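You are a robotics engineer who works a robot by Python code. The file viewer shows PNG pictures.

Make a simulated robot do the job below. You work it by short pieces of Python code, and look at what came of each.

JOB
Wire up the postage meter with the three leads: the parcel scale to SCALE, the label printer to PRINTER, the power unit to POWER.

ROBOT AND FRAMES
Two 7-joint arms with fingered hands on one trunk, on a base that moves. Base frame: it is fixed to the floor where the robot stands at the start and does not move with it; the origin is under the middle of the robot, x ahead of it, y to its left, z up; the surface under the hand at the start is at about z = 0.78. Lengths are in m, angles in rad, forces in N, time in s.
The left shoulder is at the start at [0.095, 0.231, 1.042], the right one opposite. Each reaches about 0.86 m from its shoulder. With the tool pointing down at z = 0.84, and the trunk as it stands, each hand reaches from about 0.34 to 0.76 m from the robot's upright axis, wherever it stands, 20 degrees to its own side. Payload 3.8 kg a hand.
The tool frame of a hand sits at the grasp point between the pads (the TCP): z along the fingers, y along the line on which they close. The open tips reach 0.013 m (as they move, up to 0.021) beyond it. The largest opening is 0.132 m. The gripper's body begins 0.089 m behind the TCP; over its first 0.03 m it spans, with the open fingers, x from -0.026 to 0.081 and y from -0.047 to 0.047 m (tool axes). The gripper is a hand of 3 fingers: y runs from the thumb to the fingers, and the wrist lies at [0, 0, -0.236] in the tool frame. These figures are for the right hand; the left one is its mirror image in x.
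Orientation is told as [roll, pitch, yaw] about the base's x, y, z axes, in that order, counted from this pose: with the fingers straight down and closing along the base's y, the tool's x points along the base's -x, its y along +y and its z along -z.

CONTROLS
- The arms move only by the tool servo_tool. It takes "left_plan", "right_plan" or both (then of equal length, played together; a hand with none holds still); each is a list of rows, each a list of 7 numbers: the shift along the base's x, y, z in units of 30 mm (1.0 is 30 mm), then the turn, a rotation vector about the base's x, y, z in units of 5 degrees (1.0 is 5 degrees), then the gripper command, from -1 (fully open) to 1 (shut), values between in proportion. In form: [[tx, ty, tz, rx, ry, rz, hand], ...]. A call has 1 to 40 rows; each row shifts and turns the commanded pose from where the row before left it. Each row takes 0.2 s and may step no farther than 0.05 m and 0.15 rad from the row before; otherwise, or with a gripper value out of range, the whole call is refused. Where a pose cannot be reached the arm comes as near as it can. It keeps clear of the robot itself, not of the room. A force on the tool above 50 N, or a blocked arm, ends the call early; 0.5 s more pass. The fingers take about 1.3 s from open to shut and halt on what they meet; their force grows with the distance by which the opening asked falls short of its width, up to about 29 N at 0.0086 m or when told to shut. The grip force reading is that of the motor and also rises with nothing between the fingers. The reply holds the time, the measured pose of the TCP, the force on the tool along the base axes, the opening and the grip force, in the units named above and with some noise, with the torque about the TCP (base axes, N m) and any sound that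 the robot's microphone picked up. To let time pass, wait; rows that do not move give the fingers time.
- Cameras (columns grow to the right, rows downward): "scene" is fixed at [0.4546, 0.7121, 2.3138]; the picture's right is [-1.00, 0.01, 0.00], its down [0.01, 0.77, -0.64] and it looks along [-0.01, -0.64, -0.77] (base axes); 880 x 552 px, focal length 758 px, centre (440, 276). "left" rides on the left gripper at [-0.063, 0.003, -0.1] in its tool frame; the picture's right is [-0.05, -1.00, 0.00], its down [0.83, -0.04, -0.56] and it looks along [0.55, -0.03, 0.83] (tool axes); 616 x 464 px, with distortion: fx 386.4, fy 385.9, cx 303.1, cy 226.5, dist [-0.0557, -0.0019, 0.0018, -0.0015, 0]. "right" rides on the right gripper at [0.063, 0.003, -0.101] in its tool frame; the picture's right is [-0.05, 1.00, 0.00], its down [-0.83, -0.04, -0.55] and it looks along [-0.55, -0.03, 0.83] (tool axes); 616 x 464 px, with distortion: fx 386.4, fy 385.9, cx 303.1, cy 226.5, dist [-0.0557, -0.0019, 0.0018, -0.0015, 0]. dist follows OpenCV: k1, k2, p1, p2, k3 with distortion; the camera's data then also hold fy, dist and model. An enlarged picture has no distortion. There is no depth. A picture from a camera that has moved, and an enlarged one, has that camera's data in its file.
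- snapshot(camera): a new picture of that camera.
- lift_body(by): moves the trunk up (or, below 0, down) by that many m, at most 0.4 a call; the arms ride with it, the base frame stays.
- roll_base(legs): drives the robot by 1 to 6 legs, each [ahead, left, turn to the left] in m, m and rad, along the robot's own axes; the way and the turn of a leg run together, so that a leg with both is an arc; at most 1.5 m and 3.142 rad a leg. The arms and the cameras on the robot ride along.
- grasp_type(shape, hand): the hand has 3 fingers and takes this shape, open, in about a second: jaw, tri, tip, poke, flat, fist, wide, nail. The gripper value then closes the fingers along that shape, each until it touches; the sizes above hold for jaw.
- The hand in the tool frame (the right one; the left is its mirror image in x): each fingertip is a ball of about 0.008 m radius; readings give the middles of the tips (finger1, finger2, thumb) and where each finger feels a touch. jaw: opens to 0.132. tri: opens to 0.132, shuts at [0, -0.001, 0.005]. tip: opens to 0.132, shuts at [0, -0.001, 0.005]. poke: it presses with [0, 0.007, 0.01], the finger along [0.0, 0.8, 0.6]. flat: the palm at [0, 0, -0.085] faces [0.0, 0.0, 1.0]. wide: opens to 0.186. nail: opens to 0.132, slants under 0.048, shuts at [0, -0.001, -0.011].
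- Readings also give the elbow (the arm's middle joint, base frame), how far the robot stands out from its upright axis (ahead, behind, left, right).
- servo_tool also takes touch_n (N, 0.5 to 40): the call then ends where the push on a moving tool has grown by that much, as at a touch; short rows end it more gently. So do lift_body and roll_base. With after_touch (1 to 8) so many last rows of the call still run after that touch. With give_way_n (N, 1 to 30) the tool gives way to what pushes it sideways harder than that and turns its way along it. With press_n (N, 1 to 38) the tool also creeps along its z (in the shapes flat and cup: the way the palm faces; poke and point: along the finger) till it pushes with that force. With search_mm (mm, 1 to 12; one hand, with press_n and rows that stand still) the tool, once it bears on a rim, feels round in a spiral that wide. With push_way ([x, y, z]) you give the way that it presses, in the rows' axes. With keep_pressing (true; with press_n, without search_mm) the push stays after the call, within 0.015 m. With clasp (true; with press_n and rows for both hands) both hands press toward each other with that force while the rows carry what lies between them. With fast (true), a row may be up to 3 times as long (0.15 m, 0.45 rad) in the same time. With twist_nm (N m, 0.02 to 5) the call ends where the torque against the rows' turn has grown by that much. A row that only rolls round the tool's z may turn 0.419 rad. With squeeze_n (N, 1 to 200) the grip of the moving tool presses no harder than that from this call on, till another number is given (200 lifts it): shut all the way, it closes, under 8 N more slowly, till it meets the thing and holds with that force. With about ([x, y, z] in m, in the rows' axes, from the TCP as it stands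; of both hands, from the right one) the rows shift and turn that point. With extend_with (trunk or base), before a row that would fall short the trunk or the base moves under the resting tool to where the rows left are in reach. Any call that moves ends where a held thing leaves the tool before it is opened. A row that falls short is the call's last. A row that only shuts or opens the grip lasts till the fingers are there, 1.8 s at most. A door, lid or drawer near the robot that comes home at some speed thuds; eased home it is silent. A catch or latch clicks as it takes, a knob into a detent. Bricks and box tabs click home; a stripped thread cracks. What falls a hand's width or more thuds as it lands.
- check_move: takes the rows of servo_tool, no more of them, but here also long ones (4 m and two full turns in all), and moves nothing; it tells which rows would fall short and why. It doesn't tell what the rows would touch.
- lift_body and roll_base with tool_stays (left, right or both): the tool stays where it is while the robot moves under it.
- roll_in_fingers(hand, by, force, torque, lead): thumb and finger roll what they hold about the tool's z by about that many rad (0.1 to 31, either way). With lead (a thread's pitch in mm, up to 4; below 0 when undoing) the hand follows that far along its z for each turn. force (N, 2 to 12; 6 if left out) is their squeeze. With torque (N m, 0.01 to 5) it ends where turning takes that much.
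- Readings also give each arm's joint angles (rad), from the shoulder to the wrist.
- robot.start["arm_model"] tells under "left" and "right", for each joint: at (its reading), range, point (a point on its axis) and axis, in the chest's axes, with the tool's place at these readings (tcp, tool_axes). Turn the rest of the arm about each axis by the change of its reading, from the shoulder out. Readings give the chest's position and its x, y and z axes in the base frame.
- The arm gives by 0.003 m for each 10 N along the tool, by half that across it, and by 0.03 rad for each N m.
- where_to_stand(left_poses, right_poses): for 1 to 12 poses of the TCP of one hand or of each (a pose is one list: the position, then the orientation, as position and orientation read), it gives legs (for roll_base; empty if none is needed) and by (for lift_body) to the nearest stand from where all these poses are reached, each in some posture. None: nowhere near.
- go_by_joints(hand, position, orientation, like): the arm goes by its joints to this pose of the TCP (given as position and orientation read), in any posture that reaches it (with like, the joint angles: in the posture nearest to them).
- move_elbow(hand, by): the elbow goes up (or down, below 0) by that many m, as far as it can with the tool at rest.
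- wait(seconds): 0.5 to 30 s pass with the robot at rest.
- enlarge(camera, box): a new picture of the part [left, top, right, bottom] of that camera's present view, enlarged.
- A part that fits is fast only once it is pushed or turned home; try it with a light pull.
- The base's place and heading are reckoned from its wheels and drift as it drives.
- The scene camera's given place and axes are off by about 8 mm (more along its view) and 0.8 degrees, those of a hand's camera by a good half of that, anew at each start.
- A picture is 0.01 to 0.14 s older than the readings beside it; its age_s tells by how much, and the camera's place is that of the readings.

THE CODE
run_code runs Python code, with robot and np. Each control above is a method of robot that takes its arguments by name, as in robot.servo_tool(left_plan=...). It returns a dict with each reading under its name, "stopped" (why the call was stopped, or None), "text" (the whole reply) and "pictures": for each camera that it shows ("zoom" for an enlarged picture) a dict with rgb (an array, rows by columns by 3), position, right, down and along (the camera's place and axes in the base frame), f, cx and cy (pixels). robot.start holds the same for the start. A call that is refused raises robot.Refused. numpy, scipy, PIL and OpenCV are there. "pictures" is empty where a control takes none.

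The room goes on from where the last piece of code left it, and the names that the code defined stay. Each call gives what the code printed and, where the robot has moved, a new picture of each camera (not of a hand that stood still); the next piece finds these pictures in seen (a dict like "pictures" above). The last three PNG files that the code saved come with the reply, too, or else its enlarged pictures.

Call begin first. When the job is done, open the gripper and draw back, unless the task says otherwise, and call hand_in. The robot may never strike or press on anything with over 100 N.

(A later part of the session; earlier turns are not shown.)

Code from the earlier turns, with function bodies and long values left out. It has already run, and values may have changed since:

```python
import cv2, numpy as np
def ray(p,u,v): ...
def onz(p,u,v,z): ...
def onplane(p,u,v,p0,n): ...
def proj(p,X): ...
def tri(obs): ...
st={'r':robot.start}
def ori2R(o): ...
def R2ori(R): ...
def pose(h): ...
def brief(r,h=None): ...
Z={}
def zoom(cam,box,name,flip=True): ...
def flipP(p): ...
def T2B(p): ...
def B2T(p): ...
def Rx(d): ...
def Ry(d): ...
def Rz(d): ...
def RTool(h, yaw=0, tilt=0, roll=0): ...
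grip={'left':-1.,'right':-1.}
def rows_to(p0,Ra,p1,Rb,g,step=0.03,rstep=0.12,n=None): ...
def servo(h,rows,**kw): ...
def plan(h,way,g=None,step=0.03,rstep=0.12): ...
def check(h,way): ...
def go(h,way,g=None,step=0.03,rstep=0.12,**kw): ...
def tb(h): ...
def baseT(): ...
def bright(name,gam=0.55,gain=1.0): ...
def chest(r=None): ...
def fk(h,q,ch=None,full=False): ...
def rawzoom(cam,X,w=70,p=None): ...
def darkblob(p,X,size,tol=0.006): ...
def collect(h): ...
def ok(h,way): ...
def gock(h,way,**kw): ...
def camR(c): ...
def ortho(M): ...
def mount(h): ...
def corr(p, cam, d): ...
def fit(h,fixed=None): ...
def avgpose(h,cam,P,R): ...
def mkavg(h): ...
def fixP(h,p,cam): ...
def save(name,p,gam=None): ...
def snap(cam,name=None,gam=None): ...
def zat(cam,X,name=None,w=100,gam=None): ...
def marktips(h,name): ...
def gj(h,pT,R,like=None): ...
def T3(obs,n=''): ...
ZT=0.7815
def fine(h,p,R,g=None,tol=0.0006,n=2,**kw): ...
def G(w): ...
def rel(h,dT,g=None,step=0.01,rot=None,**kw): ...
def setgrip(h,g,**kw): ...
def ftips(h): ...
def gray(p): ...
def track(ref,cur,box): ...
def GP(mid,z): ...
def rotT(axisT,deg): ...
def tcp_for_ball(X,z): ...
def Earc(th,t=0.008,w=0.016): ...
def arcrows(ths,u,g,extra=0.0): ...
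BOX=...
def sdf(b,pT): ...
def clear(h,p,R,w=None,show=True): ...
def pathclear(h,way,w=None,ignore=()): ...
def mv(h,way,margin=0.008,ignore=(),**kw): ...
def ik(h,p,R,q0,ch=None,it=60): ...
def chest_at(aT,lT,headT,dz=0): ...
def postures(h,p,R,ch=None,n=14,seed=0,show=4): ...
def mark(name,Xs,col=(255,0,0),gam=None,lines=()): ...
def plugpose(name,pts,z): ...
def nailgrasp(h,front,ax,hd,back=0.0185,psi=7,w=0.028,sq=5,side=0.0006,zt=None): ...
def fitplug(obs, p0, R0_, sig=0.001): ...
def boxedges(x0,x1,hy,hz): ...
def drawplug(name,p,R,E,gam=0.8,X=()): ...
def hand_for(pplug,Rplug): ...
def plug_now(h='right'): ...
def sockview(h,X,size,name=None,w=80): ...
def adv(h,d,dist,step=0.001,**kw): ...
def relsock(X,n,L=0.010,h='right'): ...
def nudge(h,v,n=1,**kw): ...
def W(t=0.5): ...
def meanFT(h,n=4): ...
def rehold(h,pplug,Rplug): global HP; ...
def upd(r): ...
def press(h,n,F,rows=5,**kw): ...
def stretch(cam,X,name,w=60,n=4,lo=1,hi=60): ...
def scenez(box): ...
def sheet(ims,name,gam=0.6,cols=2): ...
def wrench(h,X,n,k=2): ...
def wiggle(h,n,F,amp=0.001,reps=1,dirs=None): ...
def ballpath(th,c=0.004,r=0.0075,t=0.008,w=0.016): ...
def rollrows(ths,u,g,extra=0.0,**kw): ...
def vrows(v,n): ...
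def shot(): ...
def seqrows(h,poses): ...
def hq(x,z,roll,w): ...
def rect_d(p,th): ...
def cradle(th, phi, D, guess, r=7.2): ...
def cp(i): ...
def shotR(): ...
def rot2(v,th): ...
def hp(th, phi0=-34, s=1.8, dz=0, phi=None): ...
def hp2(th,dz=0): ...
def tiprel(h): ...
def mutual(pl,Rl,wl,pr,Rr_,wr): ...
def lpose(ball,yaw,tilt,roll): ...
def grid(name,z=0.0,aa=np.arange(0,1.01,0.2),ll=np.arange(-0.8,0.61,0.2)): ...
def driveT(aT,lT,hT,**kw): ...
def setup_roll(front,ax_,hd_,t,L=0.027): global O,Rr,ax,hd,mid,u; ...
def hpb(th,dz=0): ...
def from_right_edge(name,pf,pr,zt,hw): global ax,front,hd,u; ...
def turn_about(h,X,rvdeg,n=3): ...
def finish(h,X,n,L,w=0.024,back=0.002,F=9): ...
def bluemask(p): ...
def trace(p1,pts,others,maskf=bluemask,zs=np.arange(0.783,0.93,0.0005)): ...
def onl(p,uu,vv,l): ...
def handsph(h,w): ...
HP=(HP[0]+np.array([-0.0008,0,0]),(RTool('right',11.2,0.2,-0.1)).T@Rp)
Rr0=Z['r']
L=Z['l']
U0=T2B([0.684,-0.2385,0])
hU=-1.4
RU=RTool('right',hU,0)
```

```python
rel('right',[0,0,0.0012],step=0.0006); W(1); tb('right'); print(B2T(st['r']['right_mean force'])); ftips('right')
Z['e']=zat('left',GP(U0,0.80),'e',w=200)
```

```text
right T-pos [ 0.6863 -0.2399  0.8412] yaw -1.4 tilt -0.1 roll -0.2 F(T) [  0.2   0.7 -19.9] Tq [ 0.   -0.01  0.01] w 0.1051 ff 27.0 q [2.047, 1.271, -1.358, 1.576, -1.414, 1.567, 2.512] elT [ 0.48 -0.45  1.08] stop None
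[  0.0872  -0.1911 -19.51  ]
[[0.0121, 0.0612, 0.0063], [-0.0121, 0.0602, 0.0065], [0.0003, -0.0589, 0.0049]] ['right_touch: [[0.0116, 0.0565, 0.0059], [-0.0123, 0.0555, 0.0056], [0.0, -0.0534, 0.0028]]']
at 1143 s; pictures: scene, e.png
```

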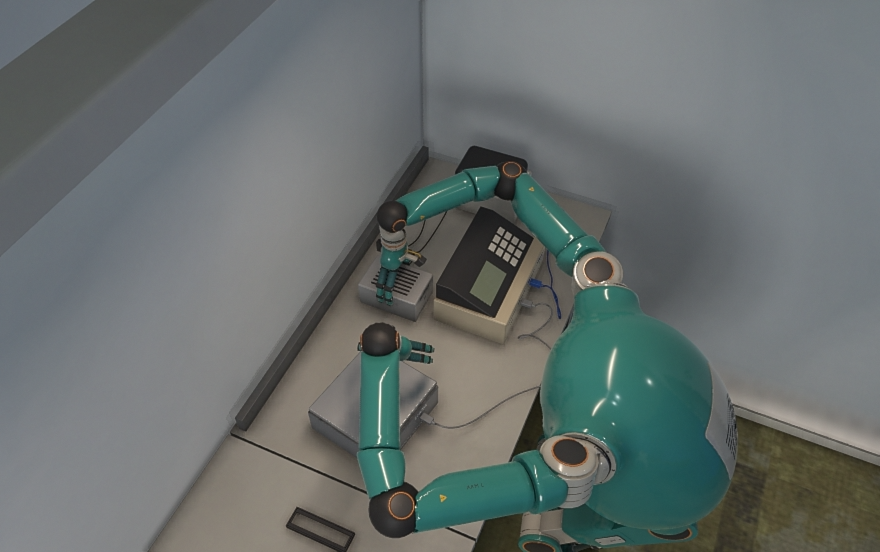

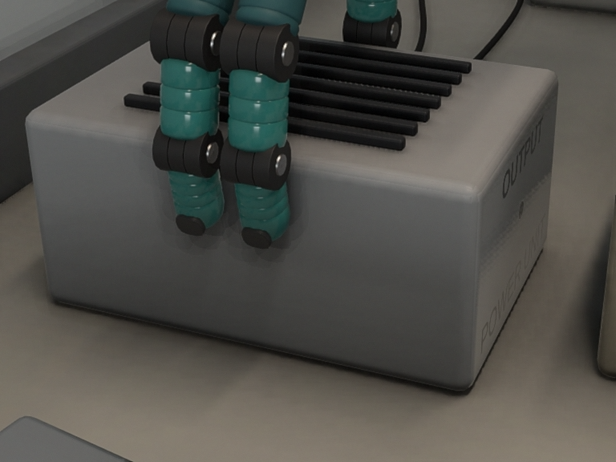

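```python
rel('right',[0,0,-0.0035],step=0.001); W(0.5); print(B2T(st['r']['right_mean force'])); tb('right')
for i in range(4):
    r=rel('right',[0.001,0.003,0],step=0.001,touch_n=20); W(0.5); print(B2T(pose('right')[0]),B2T(st['r']['right_mean force']).round(1),B2T(st['r']['right_wrist_torque']).round(2))
    if r['stopped'] or abs(B2T(st['r']['right_mean force'])[1])>20: break
ftips('right')
Z['e']=zat('left',GP(U0,0.80),'e',w=200)
```

```text
[  1.0846  -0.9561 -14.6   ]
right T-pos [ 0.6862 -0.2396  0.8418] yaw -1.4 tilt 0.1 roll -0.1 F(T) [  2.   -0.4 -14.7] Tq [-0.01 -0.    0.06] w 0.1051 ff 26.9 q [2.044, 1.272, -1.358, 1.578, -1.415, 1.564, 2.51] elT [ 0.48 -0.46  1.07] stop None
[ 0.6861 -0.2389  0.8406] [ -1.2  -4.9 -11.3] [ 0.07 -0.06  0.01]
[ 0.6863 -0.2352  0.8409] [ -1.5  -4.6 -11.6] [ 0.1  -0.07  0.  ]
[ 0.687  -0.2323  0.8426] [ -0.8  -4.9 -11.1] [ 0.1  -0.01 -0.03]
[ 0.688  -0.2299  0.8426] [ -1.2  -4.  -11.2] [ 0.1   0.   -0.03]
[[0.0121, 0.0612, 0.0063], [-0.0121, 0.0602, 0.0065], [-0.0004, -0.0595, 0.0047]] ['right_touch: [[0.0123, 0.0554, 0.0059], [-0.0122, 0.056, 0.0064], [-0.0004, -0.0535, 0.002]]']
at 1151 s; pictures: scene, right, e.png
```

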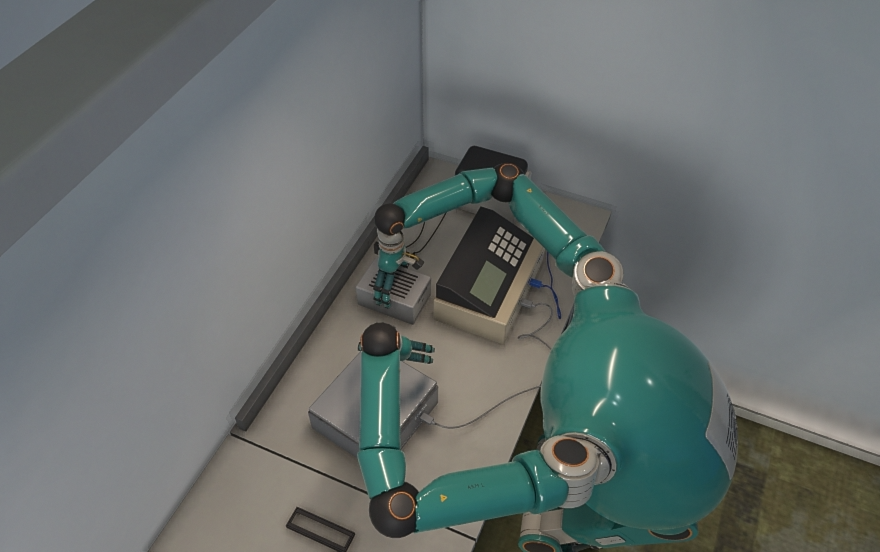

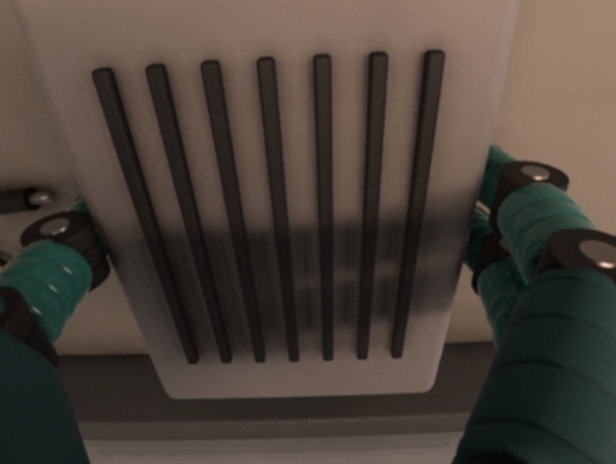

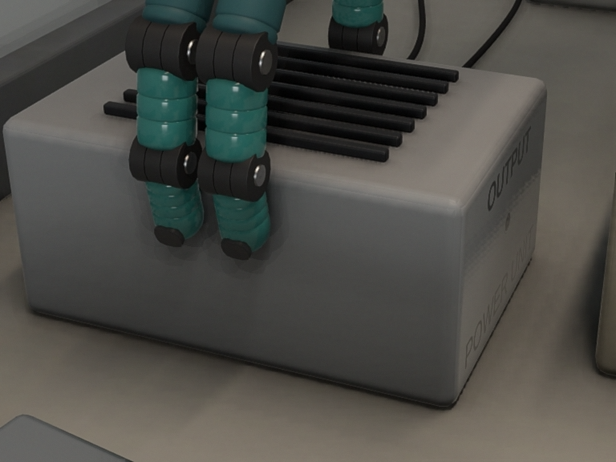

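```python
Ug0=T2B([0.6844,-0.2404,0.8398])
p,R=pose('right'); d=B2T(Ug0-p)+np.array([0.058,0.062,0]); d[2]=0; print(d)
rel('right',d,step=0.003,touch_n=8); W(0.5); print(B2T(pose('right')[0]),B2T(st['r']['right_mean force']).round(1),B2T(st['r']['right_wrist_torque']).round(2)); ftips('right')
for i in range(7):
    r=rel('right',[0.002,0,0],step=0.001); W(0.5); F=B2T(st['r']['right_mean force']); print(B2T(pose('right')[0]),F.round(1),B2T(st['r']['right_wrist_torque']).round(2))
    if F[0]<-7.5: break
Z['e']=zat('left',GP(pose('right')[0],0.80),'e',w=300)
```

```text
[0.0544 0.0515 0.    ]
[ 0.7394 -0.178   0.8444] [-4.6 -5.6 -6.8] [0.11 0.04 0.05]
[[0.0124, 0.0602, 0.005], [-0.0117, 0.06, 0.006], [0.0006, -0.0616, 0.005]] ['right_touch: [[0.0108, 0.0545, 0.0051], [-0.0121, 0.055, 0.0058], [-0.0001, -0.0549, 0.0017]]']
[ 0.7402 -0.1773  0.8432] [-8.2 -6.1 -5.2] [ 0.14 -0.04 -0.01]
at 1158 s; pictures: scene, right, e.png
```

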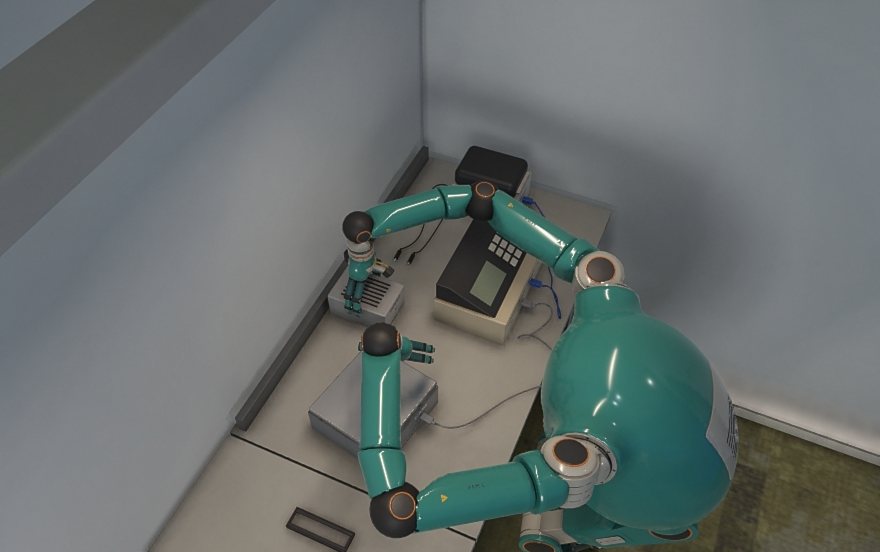

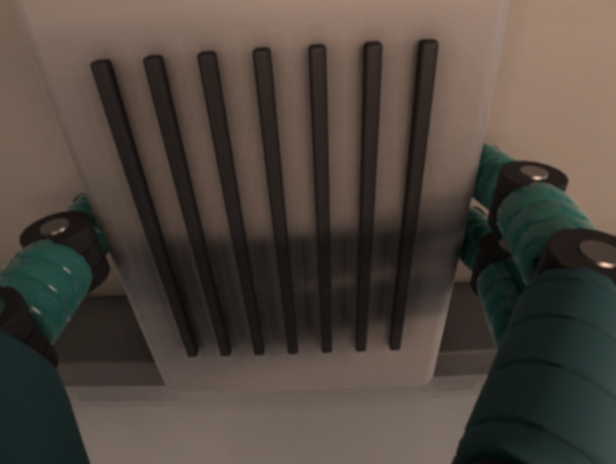

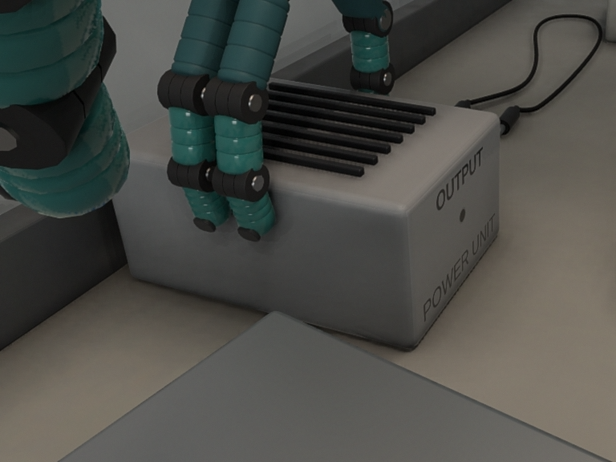

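```python
rel('right',[0,-0.002,0.001],step=0.001)
for i in range(8):
    r=rel('right',[0.002,0,0],step=0.001); W(0.5); F=B2T(st['r']['right_mean force']); print(B2T(pose('right')[0]),F.round(1),B2T(st['r']['right_wrist_torque']).round(2))
    if F[0]<-13: break
ftips('right')
Z['e']=zat('left',GP(pose('right')[0]+T2B([0.05,0.04,0]),0.80),'e',w=200)
```

```text
[ 0.743  -0.1775  0.8459] [-6.8 -1.2 -7.5] [0.09 0.03 0.02]
[ 0.7442 -0.1781  0.8453] [-7.2 -0.1 -8.2] [0.07 0.01 0.02]
[ 0.7469 -0.1778  0.8444] [-7.2  0.3 -8.5] [0.07 0.04 0.  ]
[ 0.7477 -0.177   0.8443] [-7.2 -0.6 -7.8] [0.08 0.02 0.  ]
[ 0.7499 -0.1772  0.8454] [-7.5 -0.8 -8. ] [ 0.1   0.05 -0.04]
[ 0.7501 -0.1772  0.8454] [-12.4  -1.8  -7.4] [ 0.1   0.   -0.05]
[ 0.7504 -0.1773  0.8454] [-15.5  -1.2  -7.5] [ 0.08  0.05 -0.1 ]
[[0.0124, 0.0602, 0.005], [-0.0119, 0.0594, 0.0055], [-0.0003, -0.0613, 0.0057]] ['right_touch: [[0.0108, 0.0547, 0.0053], [-0.0119, 0.0549, 0.0054], [0.0006, -0.0554, 0.0018]]']
at 1166 s; pictures: scene, right, e.png
```

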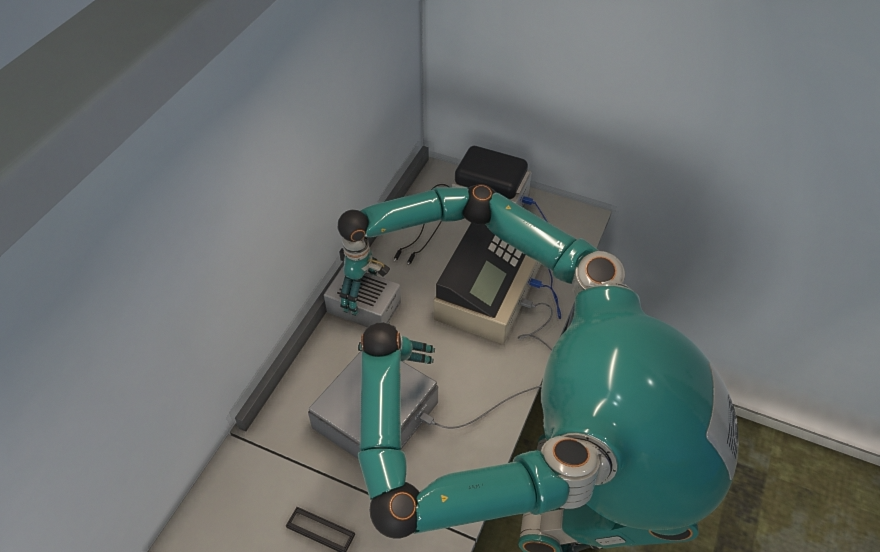

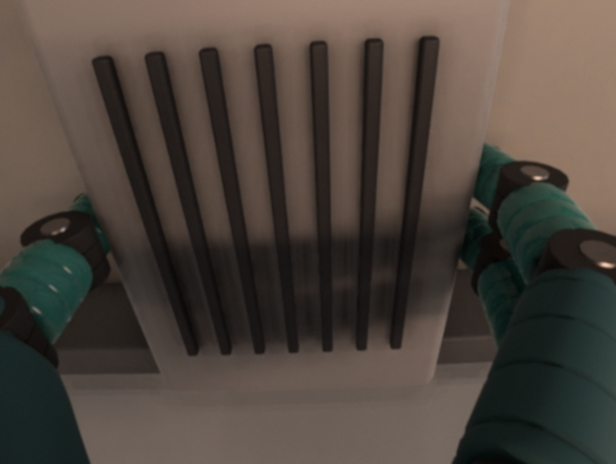

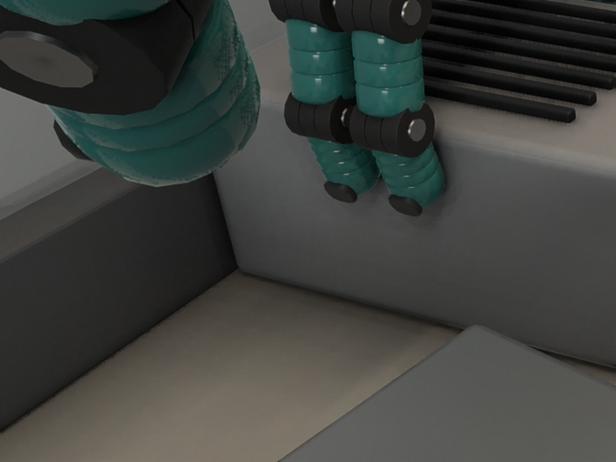

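```python
import inspect
r=robot.wait(seconds=0.5); upd(r) if False else None
print(r['text'])
```

```text
clock: 1166.6
left_position: [0.5192, -0.2136, 0.9612]
left_orientation: [0.001, 0.527, 1.414]
left_ft_force: [-0.2, -0.3, 0.1]
left_mean force: [-0.45, 0.41, 0.17]
left_wrist_torque: [-0.03, 0.01, 0.0]
left_gripper_width: 0.1313
left_finger_force: 0.1
left_shape: jaw
left_fingertips: [[-0.0114, 0.0738, 0.0036], [0.0114, 0.0737, 0.0049], [-0.0003, -0.0751, 0.0037]]
left_joint angles: [2.068, 1.107, -1.014, 1.874, -1.25, 1.321, 1.412]
left_elbow: [0.5061, 0.1906, 1.0778]
right_position: [0.6091, -0.4727, 0.8454]
right_orientation: [0.001, 0.009, -0.451]
right_ft_force: [-15.0, 5.5, -6.8]
right_mean force: [-14.46, 5.4, -7.28]
right_wrist_torque: [0.1, -0.01, -0.1]
right_gripper_width: 0.1039
right_finger_force: 26.6
right_shape: jaw
right_fingertips: [[0.0124, 0.0602, 0.005], [-0.0119, 0.0594, 0.0055], [-0.0003, -0.0613, 0.0057]]
right_touch: [[0.011, 0.0544, 0.0047], [-0.0125, 0.055, 0.0051], [-0.0003, -0.0547, 0.0026]]
right_joint angles: [2.098, 0.956, -1.363, 1.121, -1.443, 1.614, 2.374]
right_elbow: [0.3245, -0.5475, 1.0661]
trunk travel left (down, up): [-0.322, 0.159]
robot x, y, heading: [0.0409, -0.0967, -0.278]
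stands out: [0.703, 0.285, 0.469, 0.427]
chest position: [0.0918, -0.1093, 1.0217]
chest axes: [[0.8221, -0.2365, -0.5178], [0.2766, 0.961, 0.0001], [0.4976, -0.1433, 0.8555]]
at 1167 s; pictures: scene
```

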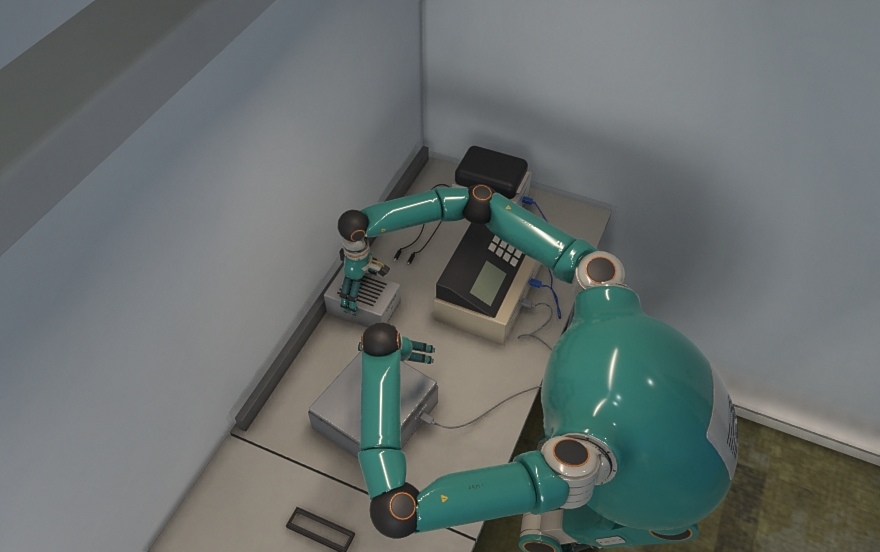

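```python
import dis
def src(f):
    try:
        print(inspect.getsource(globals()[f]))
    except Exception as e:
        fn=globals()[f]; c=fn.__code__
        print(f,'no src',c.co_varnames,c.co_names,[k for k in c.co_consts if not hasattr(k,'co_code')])
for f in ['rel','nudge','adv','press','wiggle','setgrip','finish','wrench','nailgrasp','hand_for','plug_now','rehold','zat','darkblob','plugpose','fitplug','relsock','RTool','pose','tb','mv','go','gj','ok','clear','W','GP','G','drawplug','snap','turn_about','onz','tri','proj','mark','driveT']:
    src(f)
print(BOX)
```

```text
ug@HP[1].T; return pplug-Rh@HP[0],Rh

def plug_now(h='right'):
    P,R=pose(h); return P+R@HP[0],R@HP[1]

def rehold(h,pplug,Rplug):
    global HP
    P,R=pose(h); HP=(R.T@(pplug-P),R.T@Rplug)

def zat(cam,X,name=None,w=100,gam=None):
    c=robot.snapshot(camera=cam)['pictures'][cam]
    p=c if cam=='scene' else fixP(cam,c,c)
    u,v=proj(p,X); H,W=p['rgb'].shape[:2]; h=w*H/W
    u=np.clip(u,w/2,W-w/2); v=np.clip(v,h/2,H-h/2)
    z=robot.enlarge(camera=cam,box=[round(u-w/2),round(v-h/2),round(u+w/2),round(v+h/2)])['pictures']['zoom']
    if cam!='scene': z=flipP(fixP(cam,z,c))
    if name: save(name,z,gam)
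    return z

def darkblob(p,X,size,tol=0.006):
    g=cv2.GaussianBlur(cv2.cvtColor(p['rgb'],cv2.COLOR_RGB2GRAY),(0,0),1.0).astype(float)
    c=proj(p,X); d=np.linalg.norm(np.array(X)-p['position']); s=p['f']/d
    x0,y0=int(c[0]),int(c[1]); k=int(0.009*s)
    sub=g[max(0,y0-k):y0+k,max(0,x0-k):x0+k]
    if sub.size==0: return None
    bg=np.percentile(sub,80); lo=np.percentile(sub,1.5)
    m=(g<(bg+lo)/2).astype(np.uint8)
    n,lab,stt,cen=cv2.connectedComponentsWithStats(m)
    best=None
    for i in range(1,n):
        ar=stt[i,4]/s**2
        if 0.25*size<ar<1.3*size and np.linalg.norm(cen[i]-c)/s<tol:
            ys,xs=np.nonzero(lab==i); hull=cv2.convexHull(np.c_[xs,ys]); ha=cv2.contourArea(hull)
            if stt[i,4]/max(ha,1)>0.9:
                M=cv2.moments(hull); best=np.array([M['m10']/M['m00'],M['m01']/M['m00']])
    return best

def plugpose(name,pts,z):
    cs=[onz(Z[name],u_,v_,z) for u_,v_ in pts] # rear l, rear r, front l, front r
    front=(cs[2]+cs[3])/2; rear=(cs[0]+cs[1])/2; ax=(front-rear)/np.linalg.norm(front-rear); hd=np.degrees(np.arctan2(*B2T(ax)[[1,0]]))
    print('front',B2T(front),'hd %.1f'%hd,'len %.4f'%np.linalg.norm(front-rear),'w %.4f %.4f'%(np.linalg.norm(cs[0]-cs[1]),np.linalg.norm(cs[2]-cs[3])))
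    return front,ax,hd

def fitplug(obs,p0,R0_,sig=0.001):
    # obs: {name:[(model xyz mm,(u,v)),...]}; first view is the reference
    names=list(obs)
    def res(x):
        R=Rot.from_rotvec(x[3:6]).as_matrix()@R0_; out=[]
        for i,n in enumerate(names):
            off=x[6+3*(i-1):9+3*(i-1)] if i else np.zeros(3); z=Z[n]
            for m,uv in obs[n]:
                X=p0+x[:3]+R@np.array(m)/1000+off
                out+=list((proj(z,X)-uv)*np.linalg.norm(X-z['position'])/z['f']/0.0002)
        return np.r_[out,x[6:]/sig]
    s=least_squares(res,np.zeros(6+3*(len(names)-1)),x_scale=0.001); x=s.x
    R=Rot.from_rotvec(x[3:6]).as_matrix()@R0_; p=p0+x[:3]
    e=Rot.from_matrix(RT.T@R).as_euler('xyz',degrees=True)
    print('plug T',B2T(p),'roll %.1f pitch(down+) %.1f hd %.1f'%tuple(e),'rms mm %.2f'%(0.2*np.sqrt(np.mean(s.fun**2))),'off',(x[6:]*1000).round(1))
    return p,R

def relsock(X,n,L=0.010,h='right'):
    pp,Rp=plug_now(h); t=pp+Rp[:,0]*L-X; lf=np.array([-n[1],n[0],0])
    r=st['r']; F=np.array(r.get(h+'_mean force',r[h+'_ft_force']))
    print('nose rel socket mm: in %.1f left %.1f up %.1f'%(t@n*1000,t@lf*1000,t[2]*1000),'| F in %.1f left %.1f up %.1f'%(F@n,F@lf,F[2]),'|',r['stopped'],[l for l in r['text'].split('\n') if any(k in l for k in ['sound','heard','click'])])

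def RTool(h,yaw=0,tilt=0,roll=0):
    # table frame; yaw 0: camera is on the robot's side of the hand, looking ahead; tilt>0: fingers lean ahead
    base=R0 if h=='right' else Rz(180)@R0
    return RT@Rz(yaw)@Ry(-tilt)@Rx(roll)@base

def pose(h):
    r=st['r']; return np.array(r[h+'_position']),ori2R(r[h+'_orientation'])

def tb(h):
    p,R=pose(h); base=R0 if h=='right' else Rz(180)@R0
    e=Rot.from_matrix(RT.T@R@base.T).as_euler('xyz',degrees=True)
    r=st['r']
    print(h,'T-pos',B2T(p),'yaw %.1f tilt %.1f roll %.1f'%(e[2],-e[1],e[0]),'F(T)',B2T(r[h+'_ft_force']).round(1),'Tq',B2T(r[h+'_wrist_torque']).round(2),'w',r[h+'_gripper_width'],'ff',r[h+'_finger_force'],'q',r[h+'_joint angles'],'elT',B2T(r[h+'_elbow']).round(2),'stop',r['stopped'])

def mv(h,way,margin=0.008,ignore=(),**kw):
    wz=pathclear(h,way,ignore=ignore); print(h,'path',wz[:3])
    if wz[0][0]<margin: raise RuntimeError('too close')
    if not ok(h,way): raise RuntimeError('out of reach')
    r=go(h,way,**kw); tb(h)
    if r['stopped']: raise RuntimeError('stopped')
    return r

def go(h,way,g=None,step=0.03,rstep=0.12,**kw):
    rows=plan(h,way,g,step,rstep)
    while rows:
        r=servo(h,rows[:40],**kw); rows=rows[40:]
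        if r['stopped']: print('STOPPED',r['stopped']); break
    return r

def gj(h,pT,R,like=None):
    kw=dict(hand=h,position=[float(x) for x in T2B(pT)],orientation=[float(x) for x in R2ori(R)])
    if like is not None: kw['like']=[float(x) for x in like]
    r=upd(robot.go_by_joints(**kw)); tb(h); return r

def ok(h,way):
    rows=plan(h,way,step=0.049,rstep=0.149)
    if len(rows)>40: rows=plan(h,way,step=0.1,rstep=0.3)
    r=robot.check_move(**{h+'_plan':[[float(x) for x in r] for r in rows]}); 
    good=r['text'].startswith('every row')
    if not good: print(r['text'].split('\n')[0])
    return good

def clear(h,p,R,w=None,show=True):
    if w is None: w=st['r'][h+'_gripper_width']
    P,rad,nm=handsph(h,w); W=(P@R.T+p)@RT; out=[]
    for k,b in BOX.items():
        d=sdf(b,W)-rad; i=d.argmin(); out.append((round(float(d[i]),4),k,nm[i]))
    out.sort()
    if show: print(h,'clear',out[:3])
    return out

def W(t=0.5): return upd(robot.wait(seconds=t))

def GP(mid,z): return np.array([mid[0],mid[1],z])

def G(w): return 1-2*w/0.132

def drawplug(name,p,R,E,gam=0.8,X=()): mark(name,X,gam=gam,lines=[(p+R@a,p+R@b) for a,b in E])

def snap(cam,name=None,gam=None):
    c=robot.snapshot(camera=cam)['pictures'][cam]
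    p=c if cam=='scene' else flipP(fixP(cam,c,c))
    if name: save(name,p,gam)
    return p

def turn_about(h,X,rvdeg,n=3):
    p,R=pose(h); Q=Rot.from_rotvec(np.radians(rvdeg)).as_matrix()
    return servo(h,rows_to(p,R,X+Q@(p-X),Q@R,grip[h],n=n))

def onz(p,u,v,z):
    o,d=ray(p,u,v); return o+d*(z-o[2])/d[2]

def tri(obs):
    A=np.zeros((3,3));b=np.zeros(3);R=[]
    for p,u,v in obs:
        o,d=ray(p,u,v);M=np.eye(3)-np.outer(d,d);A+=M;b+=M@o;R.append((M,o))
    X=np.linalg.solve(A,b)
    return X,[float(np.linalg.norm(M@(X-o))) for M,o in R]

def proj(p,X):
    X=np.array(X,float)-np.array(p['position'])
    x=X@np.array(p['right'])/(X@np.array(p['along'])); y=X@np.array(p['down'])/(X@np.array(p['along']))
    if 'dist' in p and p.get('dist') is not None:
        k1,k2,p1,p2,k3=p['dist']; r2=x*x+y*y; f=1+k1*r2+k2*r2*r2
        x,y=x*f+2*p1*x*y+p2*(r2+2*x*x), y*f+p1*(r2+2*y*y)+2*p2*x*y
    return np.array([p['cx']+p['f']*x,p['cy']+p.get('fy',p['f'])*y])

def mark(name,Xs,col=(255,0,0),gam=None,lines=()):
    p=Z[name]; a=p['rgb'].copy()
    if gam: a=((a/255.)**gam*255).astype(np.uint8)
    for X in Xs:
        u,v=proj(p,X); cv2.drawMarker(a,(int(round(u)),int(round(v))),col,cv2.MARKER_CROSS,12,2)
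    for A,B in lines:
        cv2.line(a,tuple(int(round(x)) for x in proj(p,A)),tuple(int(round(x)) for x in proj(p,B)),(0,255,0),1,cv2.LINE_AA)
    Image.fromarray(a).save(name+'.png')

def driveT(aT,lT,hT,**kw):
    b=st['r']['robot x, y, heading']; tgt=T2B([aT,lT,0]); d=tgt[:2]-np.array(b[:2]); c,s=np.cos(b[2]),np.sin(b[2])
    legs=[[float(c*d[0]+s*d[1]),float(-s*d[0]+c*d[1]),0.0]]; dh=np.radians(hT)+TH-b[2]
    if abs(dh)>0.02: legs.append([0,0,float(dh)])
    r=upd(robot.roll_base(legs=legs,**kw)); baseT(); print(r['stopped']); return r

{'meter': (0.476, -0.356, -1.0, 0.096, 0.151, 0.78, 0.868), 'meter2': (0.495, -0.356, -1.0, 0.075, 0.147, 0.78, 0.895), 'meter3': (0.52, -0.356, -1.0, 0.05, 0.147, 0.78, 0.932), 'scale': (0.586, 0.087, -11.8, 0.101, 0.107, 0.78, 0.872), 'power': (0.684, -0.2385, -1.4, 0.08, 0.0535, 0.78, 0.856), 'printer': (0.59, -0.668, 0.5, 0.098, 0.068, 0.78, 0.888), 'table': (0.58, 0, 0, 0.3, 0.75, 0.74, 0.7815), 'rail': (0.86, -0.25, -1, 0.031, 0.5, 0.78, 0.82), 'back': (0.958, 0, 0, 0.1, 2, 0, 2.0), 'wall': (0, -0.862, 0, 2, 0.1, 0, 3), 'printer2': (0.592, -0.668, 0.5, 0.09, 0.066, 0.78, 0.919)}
at 1167 s; pictures: none, as the robot has not moved
```

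```python
W(0.5); tb('right')
for i in range(4):
    r=W(0.5); F=B2T(r['right_mean force']); print(F.round(1))
    if np.linalg.norm(F)<2.5: break
    d=np.clip(F*0.00022,-0.003,0.003)
    rel('right',d,step=0.0015)
tb('right')
```

```text
right T-pos [ 0.7504 -0.1773  0.8454] yaw -1.3 tilt -0.5 roll 0.1 F(T) [-14.9  -0.6  -7.6] Tq [ 0.1   0.   -0.09] w 0.1039 ff 27.0 q [2.098, 0.956, -1.363, 1.121, -1.443, 1.614, 2.374] elT [ 0.52 -0.36  1.07] stop None
[-15.8  -1.3  -7.4]
[-10.7  -1.   -5.9]
[-4.7 -1.  -2.7]
[-2.5  0.1 -2.2]
right T-pos [ 0.7509 -0.1775  0.8446] yaw -1.4 tilt 0.1 roll -0.1 F(T) [1.  1.4 1. ] Tq [ 0.02 -0.02  0.05] w 0.1035 ff 26.9 q [2.094, 0.972, -1.361, 1.152, -1.45, 1.604, 2.391] elT [ 0.52 -0.37  1.07] stop None
at 1172 s; pictures: scene
```

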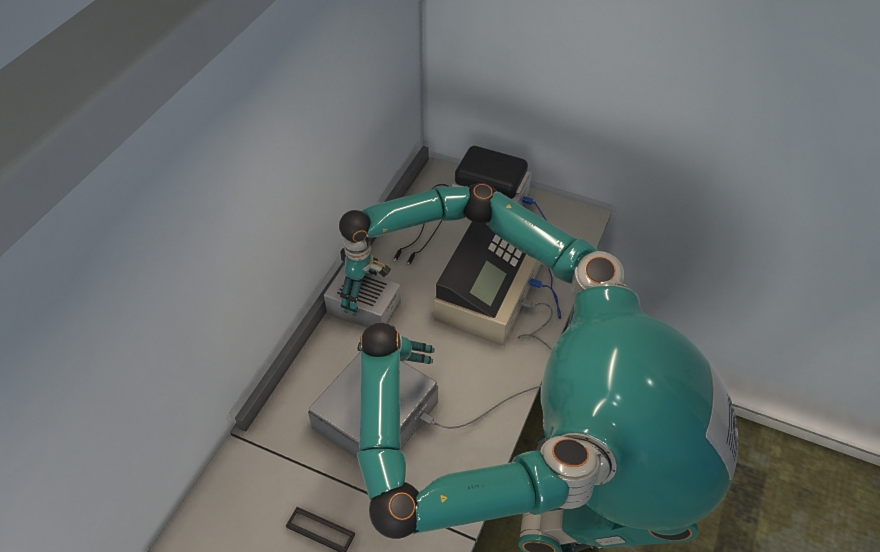

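```python
setgrip('right',-1); W(0.5); tb('right'); ftips('right')
rel('right',[0,0,0.03],step=0.005,touch_n=4); tb('right')
rel('right',[0,0,0.05],step=0.015); tb('right')
BOX['power']=(0.751,-0.1756,-1.4,0.080,0.0535,0.78,0.856)
Z['l']=snap('left','l',0.8); Z['r']=snap('right','r',0.8)
```

```text
right T-pos [ 0.75   -0.1782  0.8425] yaw -1.4 tilt -0.0 roll -0.2 F(T) [-0.1 -0.3 -0.5] Tq [-0.02 -0.02  0.02] w 0.1313 ff 0.0 q [2.094, 0.97, -1.363, 1.15, -1.452, 1.604, 2.391] elT [ 0.52 -0.37  1.07] stop None
[[0.0118, 0.0737, 0.0047], [-0.012, 0.074, 0.0049], [0.0002, -0.0755, 0.0041]] []
right T-pos [ 0.7504 -0.1784  0.8731] yaw -1.4 tilt -0.0 roll -0.1 F(T) [-0.8 -0.5 -0.1] Tq [-0.01  0.03 -0.01] w 0.1313 ff 0.2 q [2.14, 0.97, -1.351, 1.122, -1.438, 1.658, 2.377] elT [ 0.52 -0.36  1.08] stop None
right T-pos [ 0.7507 -0.1789  0.9221] yaw -1.4 tilt -0.0 roll -0.2 F(T) [ 0.9 -0.1  1.1] Tq [0.   0.01 0.  ] w 0.1313 ff 0.1 q [2.22, 0.96, -1.333, 1.059, -1.421, 1.751, 2.351] elT [ 0.52 -0.36  1.11] stop None
at 1176 s; pictures: scene, right, l.png, r.png
```

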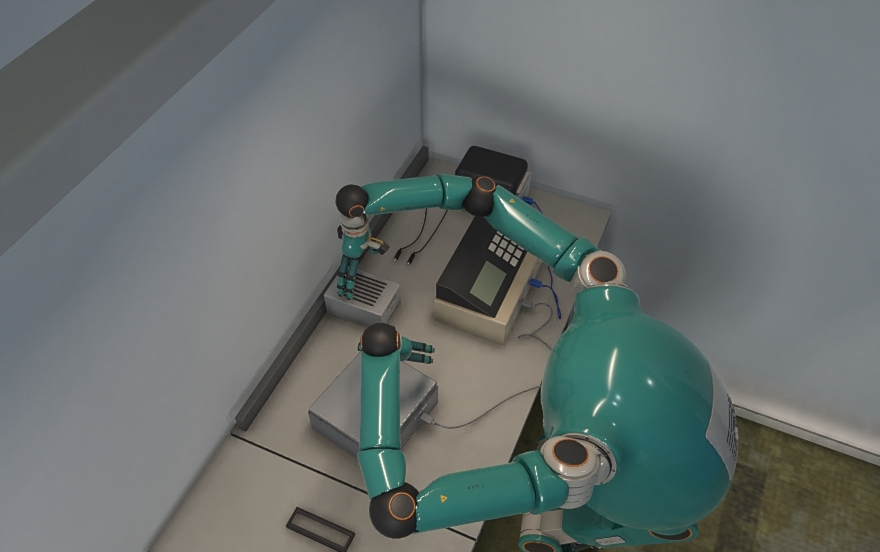

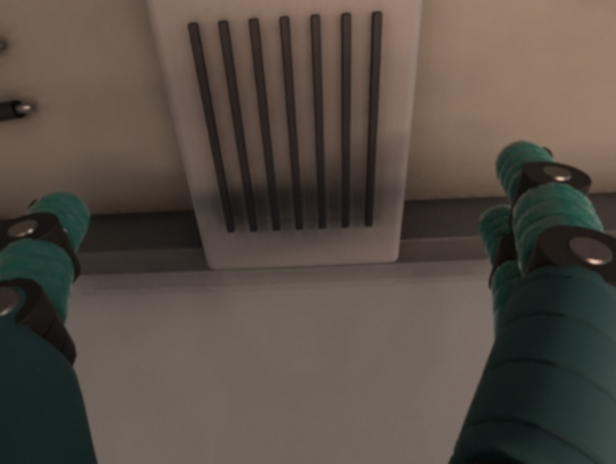

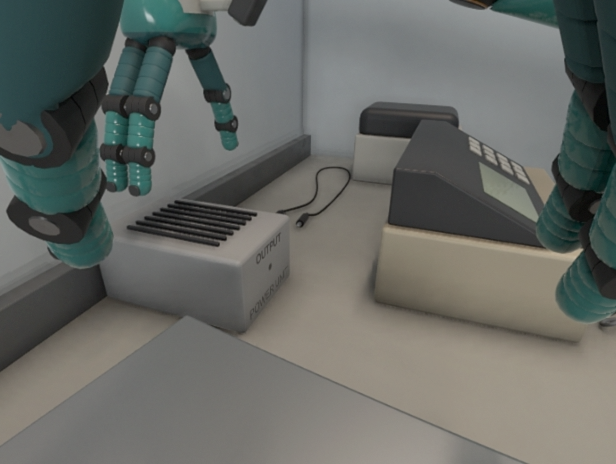

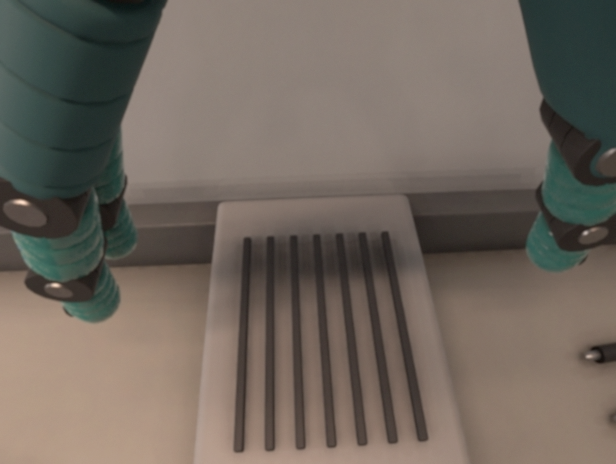

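```python
for j in robot.start['arm_model']['right'].get('joints',[]) if isinstance(robot.start['arm_model']['right'],dict) else []:
    print(j['range'])
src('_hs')
for a in [0.615,0.63,0.65]:
    for yaw in [-1.4,4,8]:
        print(a,yaw,end=' '); clear('right',T2B([a,-0.174,0.831]),RTool('right',yaw,0),w=0.011)
print(HP)
print(ok('right',[(T2B([0.70,-0.2,0.95]),RTool('right',0,0)),(T2B([0.705,-0.37,0.90]),RTool('right',95,0)),(T2B([0.705,-0.38,0.785]),RTool('right',95,0))]))
```

```text
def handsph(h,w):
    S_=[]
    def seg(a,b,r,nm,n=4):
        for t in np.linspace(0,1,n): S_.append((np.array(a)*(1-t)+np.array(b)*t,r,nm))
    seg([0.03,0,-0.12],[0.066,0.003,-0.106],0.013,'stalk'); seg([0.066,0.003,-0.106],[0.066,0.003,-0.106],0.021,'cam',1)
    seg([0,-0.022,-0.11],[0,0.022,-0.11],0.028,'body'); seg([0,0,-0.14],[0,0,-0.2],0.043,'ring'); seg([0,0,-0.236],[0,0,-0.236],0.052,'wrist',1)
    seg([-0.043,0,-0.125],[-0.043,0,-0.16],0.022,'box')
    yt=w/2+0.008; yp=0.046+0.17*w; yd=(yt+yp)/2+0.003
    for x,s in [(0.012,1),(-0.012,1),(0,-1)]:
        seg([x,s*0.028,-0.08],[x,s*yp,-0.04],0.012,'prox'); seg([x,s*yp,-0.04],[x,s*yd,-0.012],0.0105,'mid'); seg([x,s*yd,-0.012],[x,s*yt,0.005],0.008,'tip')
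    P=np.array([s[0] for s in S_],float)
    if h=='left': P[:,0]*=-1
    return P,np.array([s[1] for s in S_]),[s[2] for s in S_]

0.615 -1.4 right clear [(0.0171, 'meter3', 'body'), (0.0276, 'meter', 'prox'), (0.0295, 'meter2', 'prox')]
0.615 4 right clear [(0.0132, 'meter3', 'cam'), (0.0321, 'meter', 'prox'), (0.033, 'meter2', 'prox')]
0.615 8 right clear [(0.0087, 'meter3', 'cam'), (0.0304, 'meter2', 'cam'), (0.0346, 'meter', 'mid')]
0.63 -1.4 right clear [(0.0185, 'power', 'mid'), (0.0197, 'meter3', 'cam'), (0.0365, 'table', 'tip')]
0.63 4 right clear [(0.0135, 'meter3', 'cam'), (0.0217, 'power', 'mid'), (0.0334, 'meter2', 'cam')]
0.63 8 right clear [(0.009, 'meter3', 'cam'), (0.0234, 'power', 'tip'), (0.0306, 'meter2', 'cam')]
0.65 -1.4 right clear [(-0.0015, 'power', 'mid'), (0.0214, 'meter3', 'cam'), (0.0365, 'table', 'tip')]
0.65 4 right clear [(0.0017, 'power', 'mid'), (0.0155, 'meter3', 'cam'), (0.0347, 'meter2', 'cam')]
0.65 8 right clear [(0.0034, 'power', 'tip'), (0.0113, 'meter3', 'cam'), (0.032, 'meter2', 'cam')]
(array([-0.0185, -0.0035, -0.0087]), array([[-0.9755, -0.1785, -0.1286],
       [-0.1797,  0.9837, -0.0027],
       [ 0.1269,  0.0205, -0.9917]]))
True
at 1176 s; pictures: scene
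```

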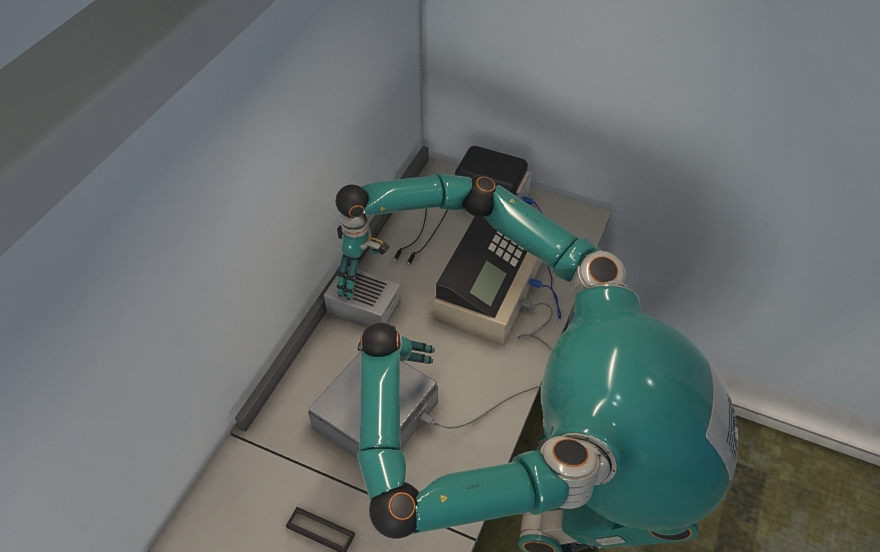

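```python
upd(robot.grasp_type(shape='nail',hand='right')); grip['right']=-1
setgrip('right',G(0.04),squeeze_n=10); tb('right')
mv('right',[(T2B([0.63,-0.165,0.925]),RTool('right',-1.4,0)),(T2B([0.615,-0.165,0.87]),RTool('right',-1.4,0))],step=0.02)
Z['r']=snap('right','r',0.8)
S0=T2B([0.671,-0.174,0.821])
Z['s1']=zat('right',S0,'s1',w=260,gam=0.8)
Z['sl']=zat('left',S0,'sl',w=120,gam=0.8)
```

```text
right T-pos [ 0.7506 -0.179   0.9221] yaw -1.4 tilt -0.0 roll -0.2 F(T) [ 0.3 -0.2  0.2] Tq [ 0.01 -0.   -0.01] w 0.04 ff 0.2 q [2.22, 0.958, -1.333, 1.059, -1.421, 1.751, 2.353] elT [ 0.52 -0.36  1.11] stop None
right path [(0.0293, 'meter3', 'prox'), (0.0308, 'meter2', 'mid'), (0.0313, 'meter', 'mid')]
right T-pos [ 0.6144 -0.1639  0.8691] yaw -1.4 tilt -0.0 roll -0.2 F(T) [-0.3  0.1  0.1] Tq [-0.01 -0.    0.  ] w 0.0405 ff 0.1 q [2.091, 1.199, -1.299, 1.812, -1.384, 1.609, 2.836] elT [ 0.49 -0.43  1.09] stop None
at 1182 s; pictures: scene, right, r.png, s1.png, sl.png
```

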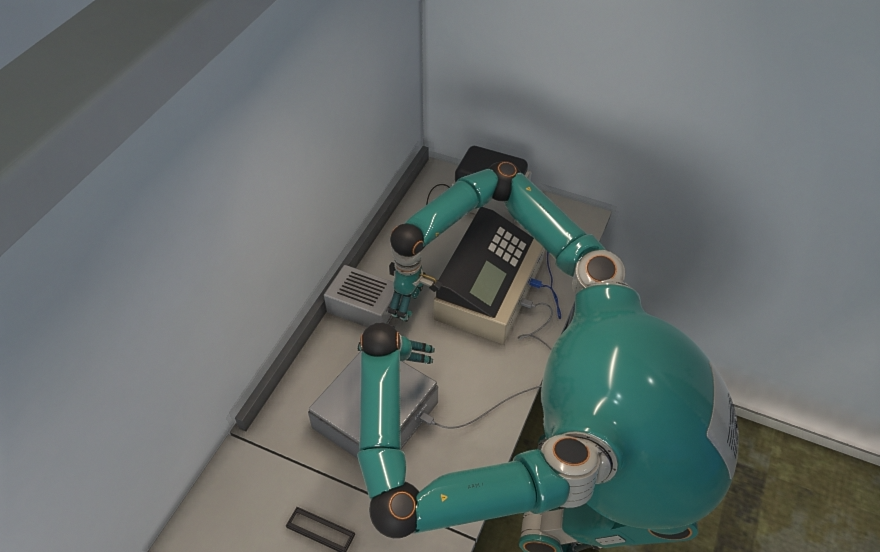

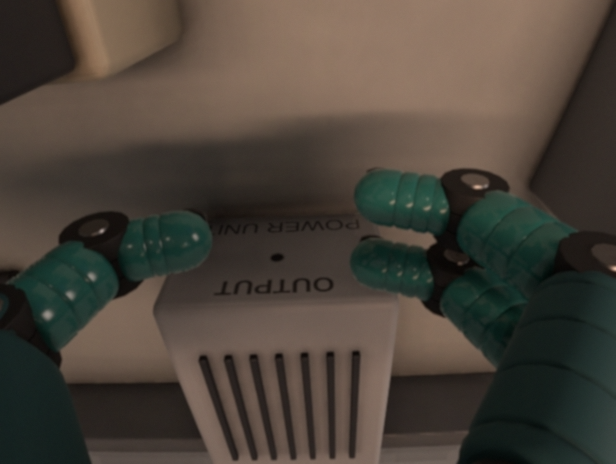

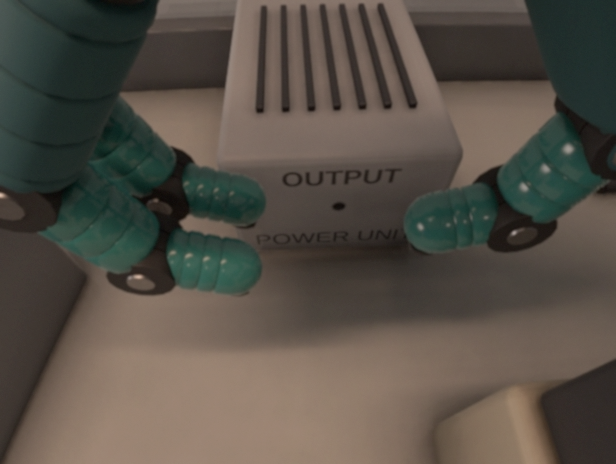

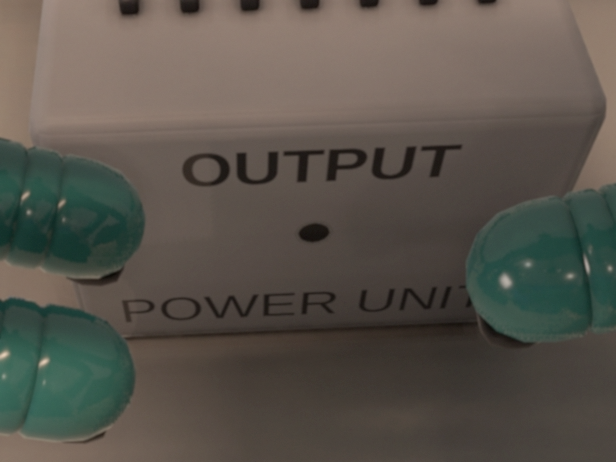

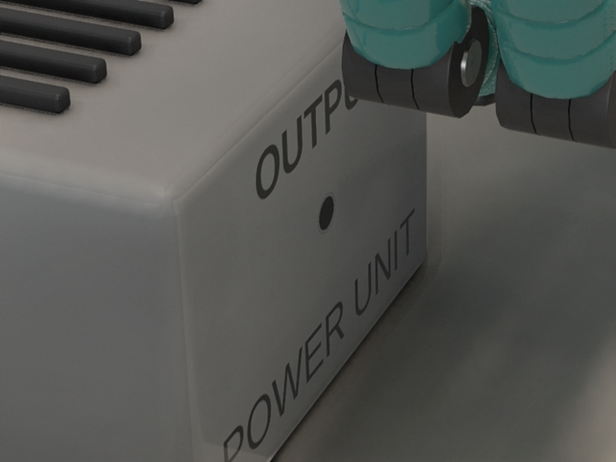

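```python
u1=darkblob(Z['s1'],S0,3.0e-5); ul=darkblob(Z['sl'],S0,2.0e-5); print(u1,ul)
if ul is None: ul=np.array([326,213])
X,res=tri([(Z['s1'],*u1),(Z['sl'],*ul)]); print(B2T(X),res)
print(B2T(onz(Z['s1'],*u1,0.821)),B2T(onz(Z['sl'],*ul,0.821)))
# bottom edge & top edge
for (a,b,z) in [((135,338),(470,322),ZT),((45,137),(585,107),0.853)]:
    A=B2T(onz(Z['s1'],*a,z));B=B2T(onz(Z['s1'],*b,z)); print(A,B,np.degrees(np.arctan2(B[0]-A[0],-(B[1]-A[1]))))
print(robot.start['arm_model']['right'] if not isinstance(robot.start['arm_model']['right'],dict) else {k:(v if k!='joints' else [j['range'] for j in v]) for k,v in robot.start['arm_model']['right'].items()})
obsS=[(Z['s1'],*u1)]
mv('right',[(T2B([0.66,-0.21,0.90]),RTool('right',15,0))],step=0.02,margin=0.005)
Z['s2']=zat('right',S0,'s2',w=260,gam=0.8)
u2=darkblob(Z['s2'],S0,2.0e-5); print(u2)
```

```text
[313.6547 232.4322] [326.0265 212.7239]
[ 0.6676 -0.1747  0.8248] [7.948664874875531e-05, 7.94866487486359e-05]
[ 0.6705 -0.1753  0.821 ] [ 0.6704 -0.1807  0.821 ]
[ 0.6716 -0.1335  0.7815] [ 0.6705 -0.2174  0.7815] -0.6949289093260437
[ 0.6703 -0.1245  0.853 ] [ 0.6715 -0.2241  0.853 ] 0.7027073004028341
{'at': [1.04737, 2.54975, 0.06056, 1.85057, -0.51819, 1.83417, 2.0752], 'range': [[-1.15192, 2.96706], [-0.40143, 2.56563], [-2.56563, 2.56563], [0.03491, 2.51327], [-2.86234, 2.86234], [-2.00713, 2.00713], [-3.00197, 3.00197]], 'point': [[0.02, -0.1739, 0.0], [0.0377, -0.2399, 0.0097], [-0.0149, -0.3028, 0.061], [-0.1241, -0.4409, 0.2053], [-0.0796, -0.4125, 0.2899], [0.0399, -0.318, 0.4232], [0.0682, -0.318, 0.376]], 'axis': [[0.0, -0.9553, 0.2955], [-0.4999, -0.2559, -0.8274], [-0.5439, -0.6507, 0.5299], [-0.7031, 0.6981, 0.1356], [0.5905, 0.4669, 0.6583], [-0.4145, 0.8753, -0.249], [0.5148, -0.0001, -0.8573]], 'slides':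 [False, False, False, False, False, False, False], 'tcp': [0.1616, -0.318, 0.2205], 'tool_axes': [[-0.8573, -0.0002, -0.5148], [-0.0001, 1.0, -0.0001], [0.5148, -0.0001, -0.8573]]}
right path [(0.0264, 'power', 'tip'), (0.0287, 'meter3', 'prox'), (0.0303, 'meter2', 'mid')]
right T-pos [ 0.6609 -0.2116  0.9013] yaw 14.7 tilt -0.2 roll 0.3 F(T) [ 0.3  0.3 -0.2] Tq [ 0.01  0.03 -0.02] w 0.0405 ff 0.0 q [2.128, 1.255, -1.297, 1.625, -1.353, 1.676, 2.327] elT [ 0.48 -0.45  1.1 ] stop None
[314.7373 222.9163]
at 1183 s; pictures: scene, right, s2.png
```

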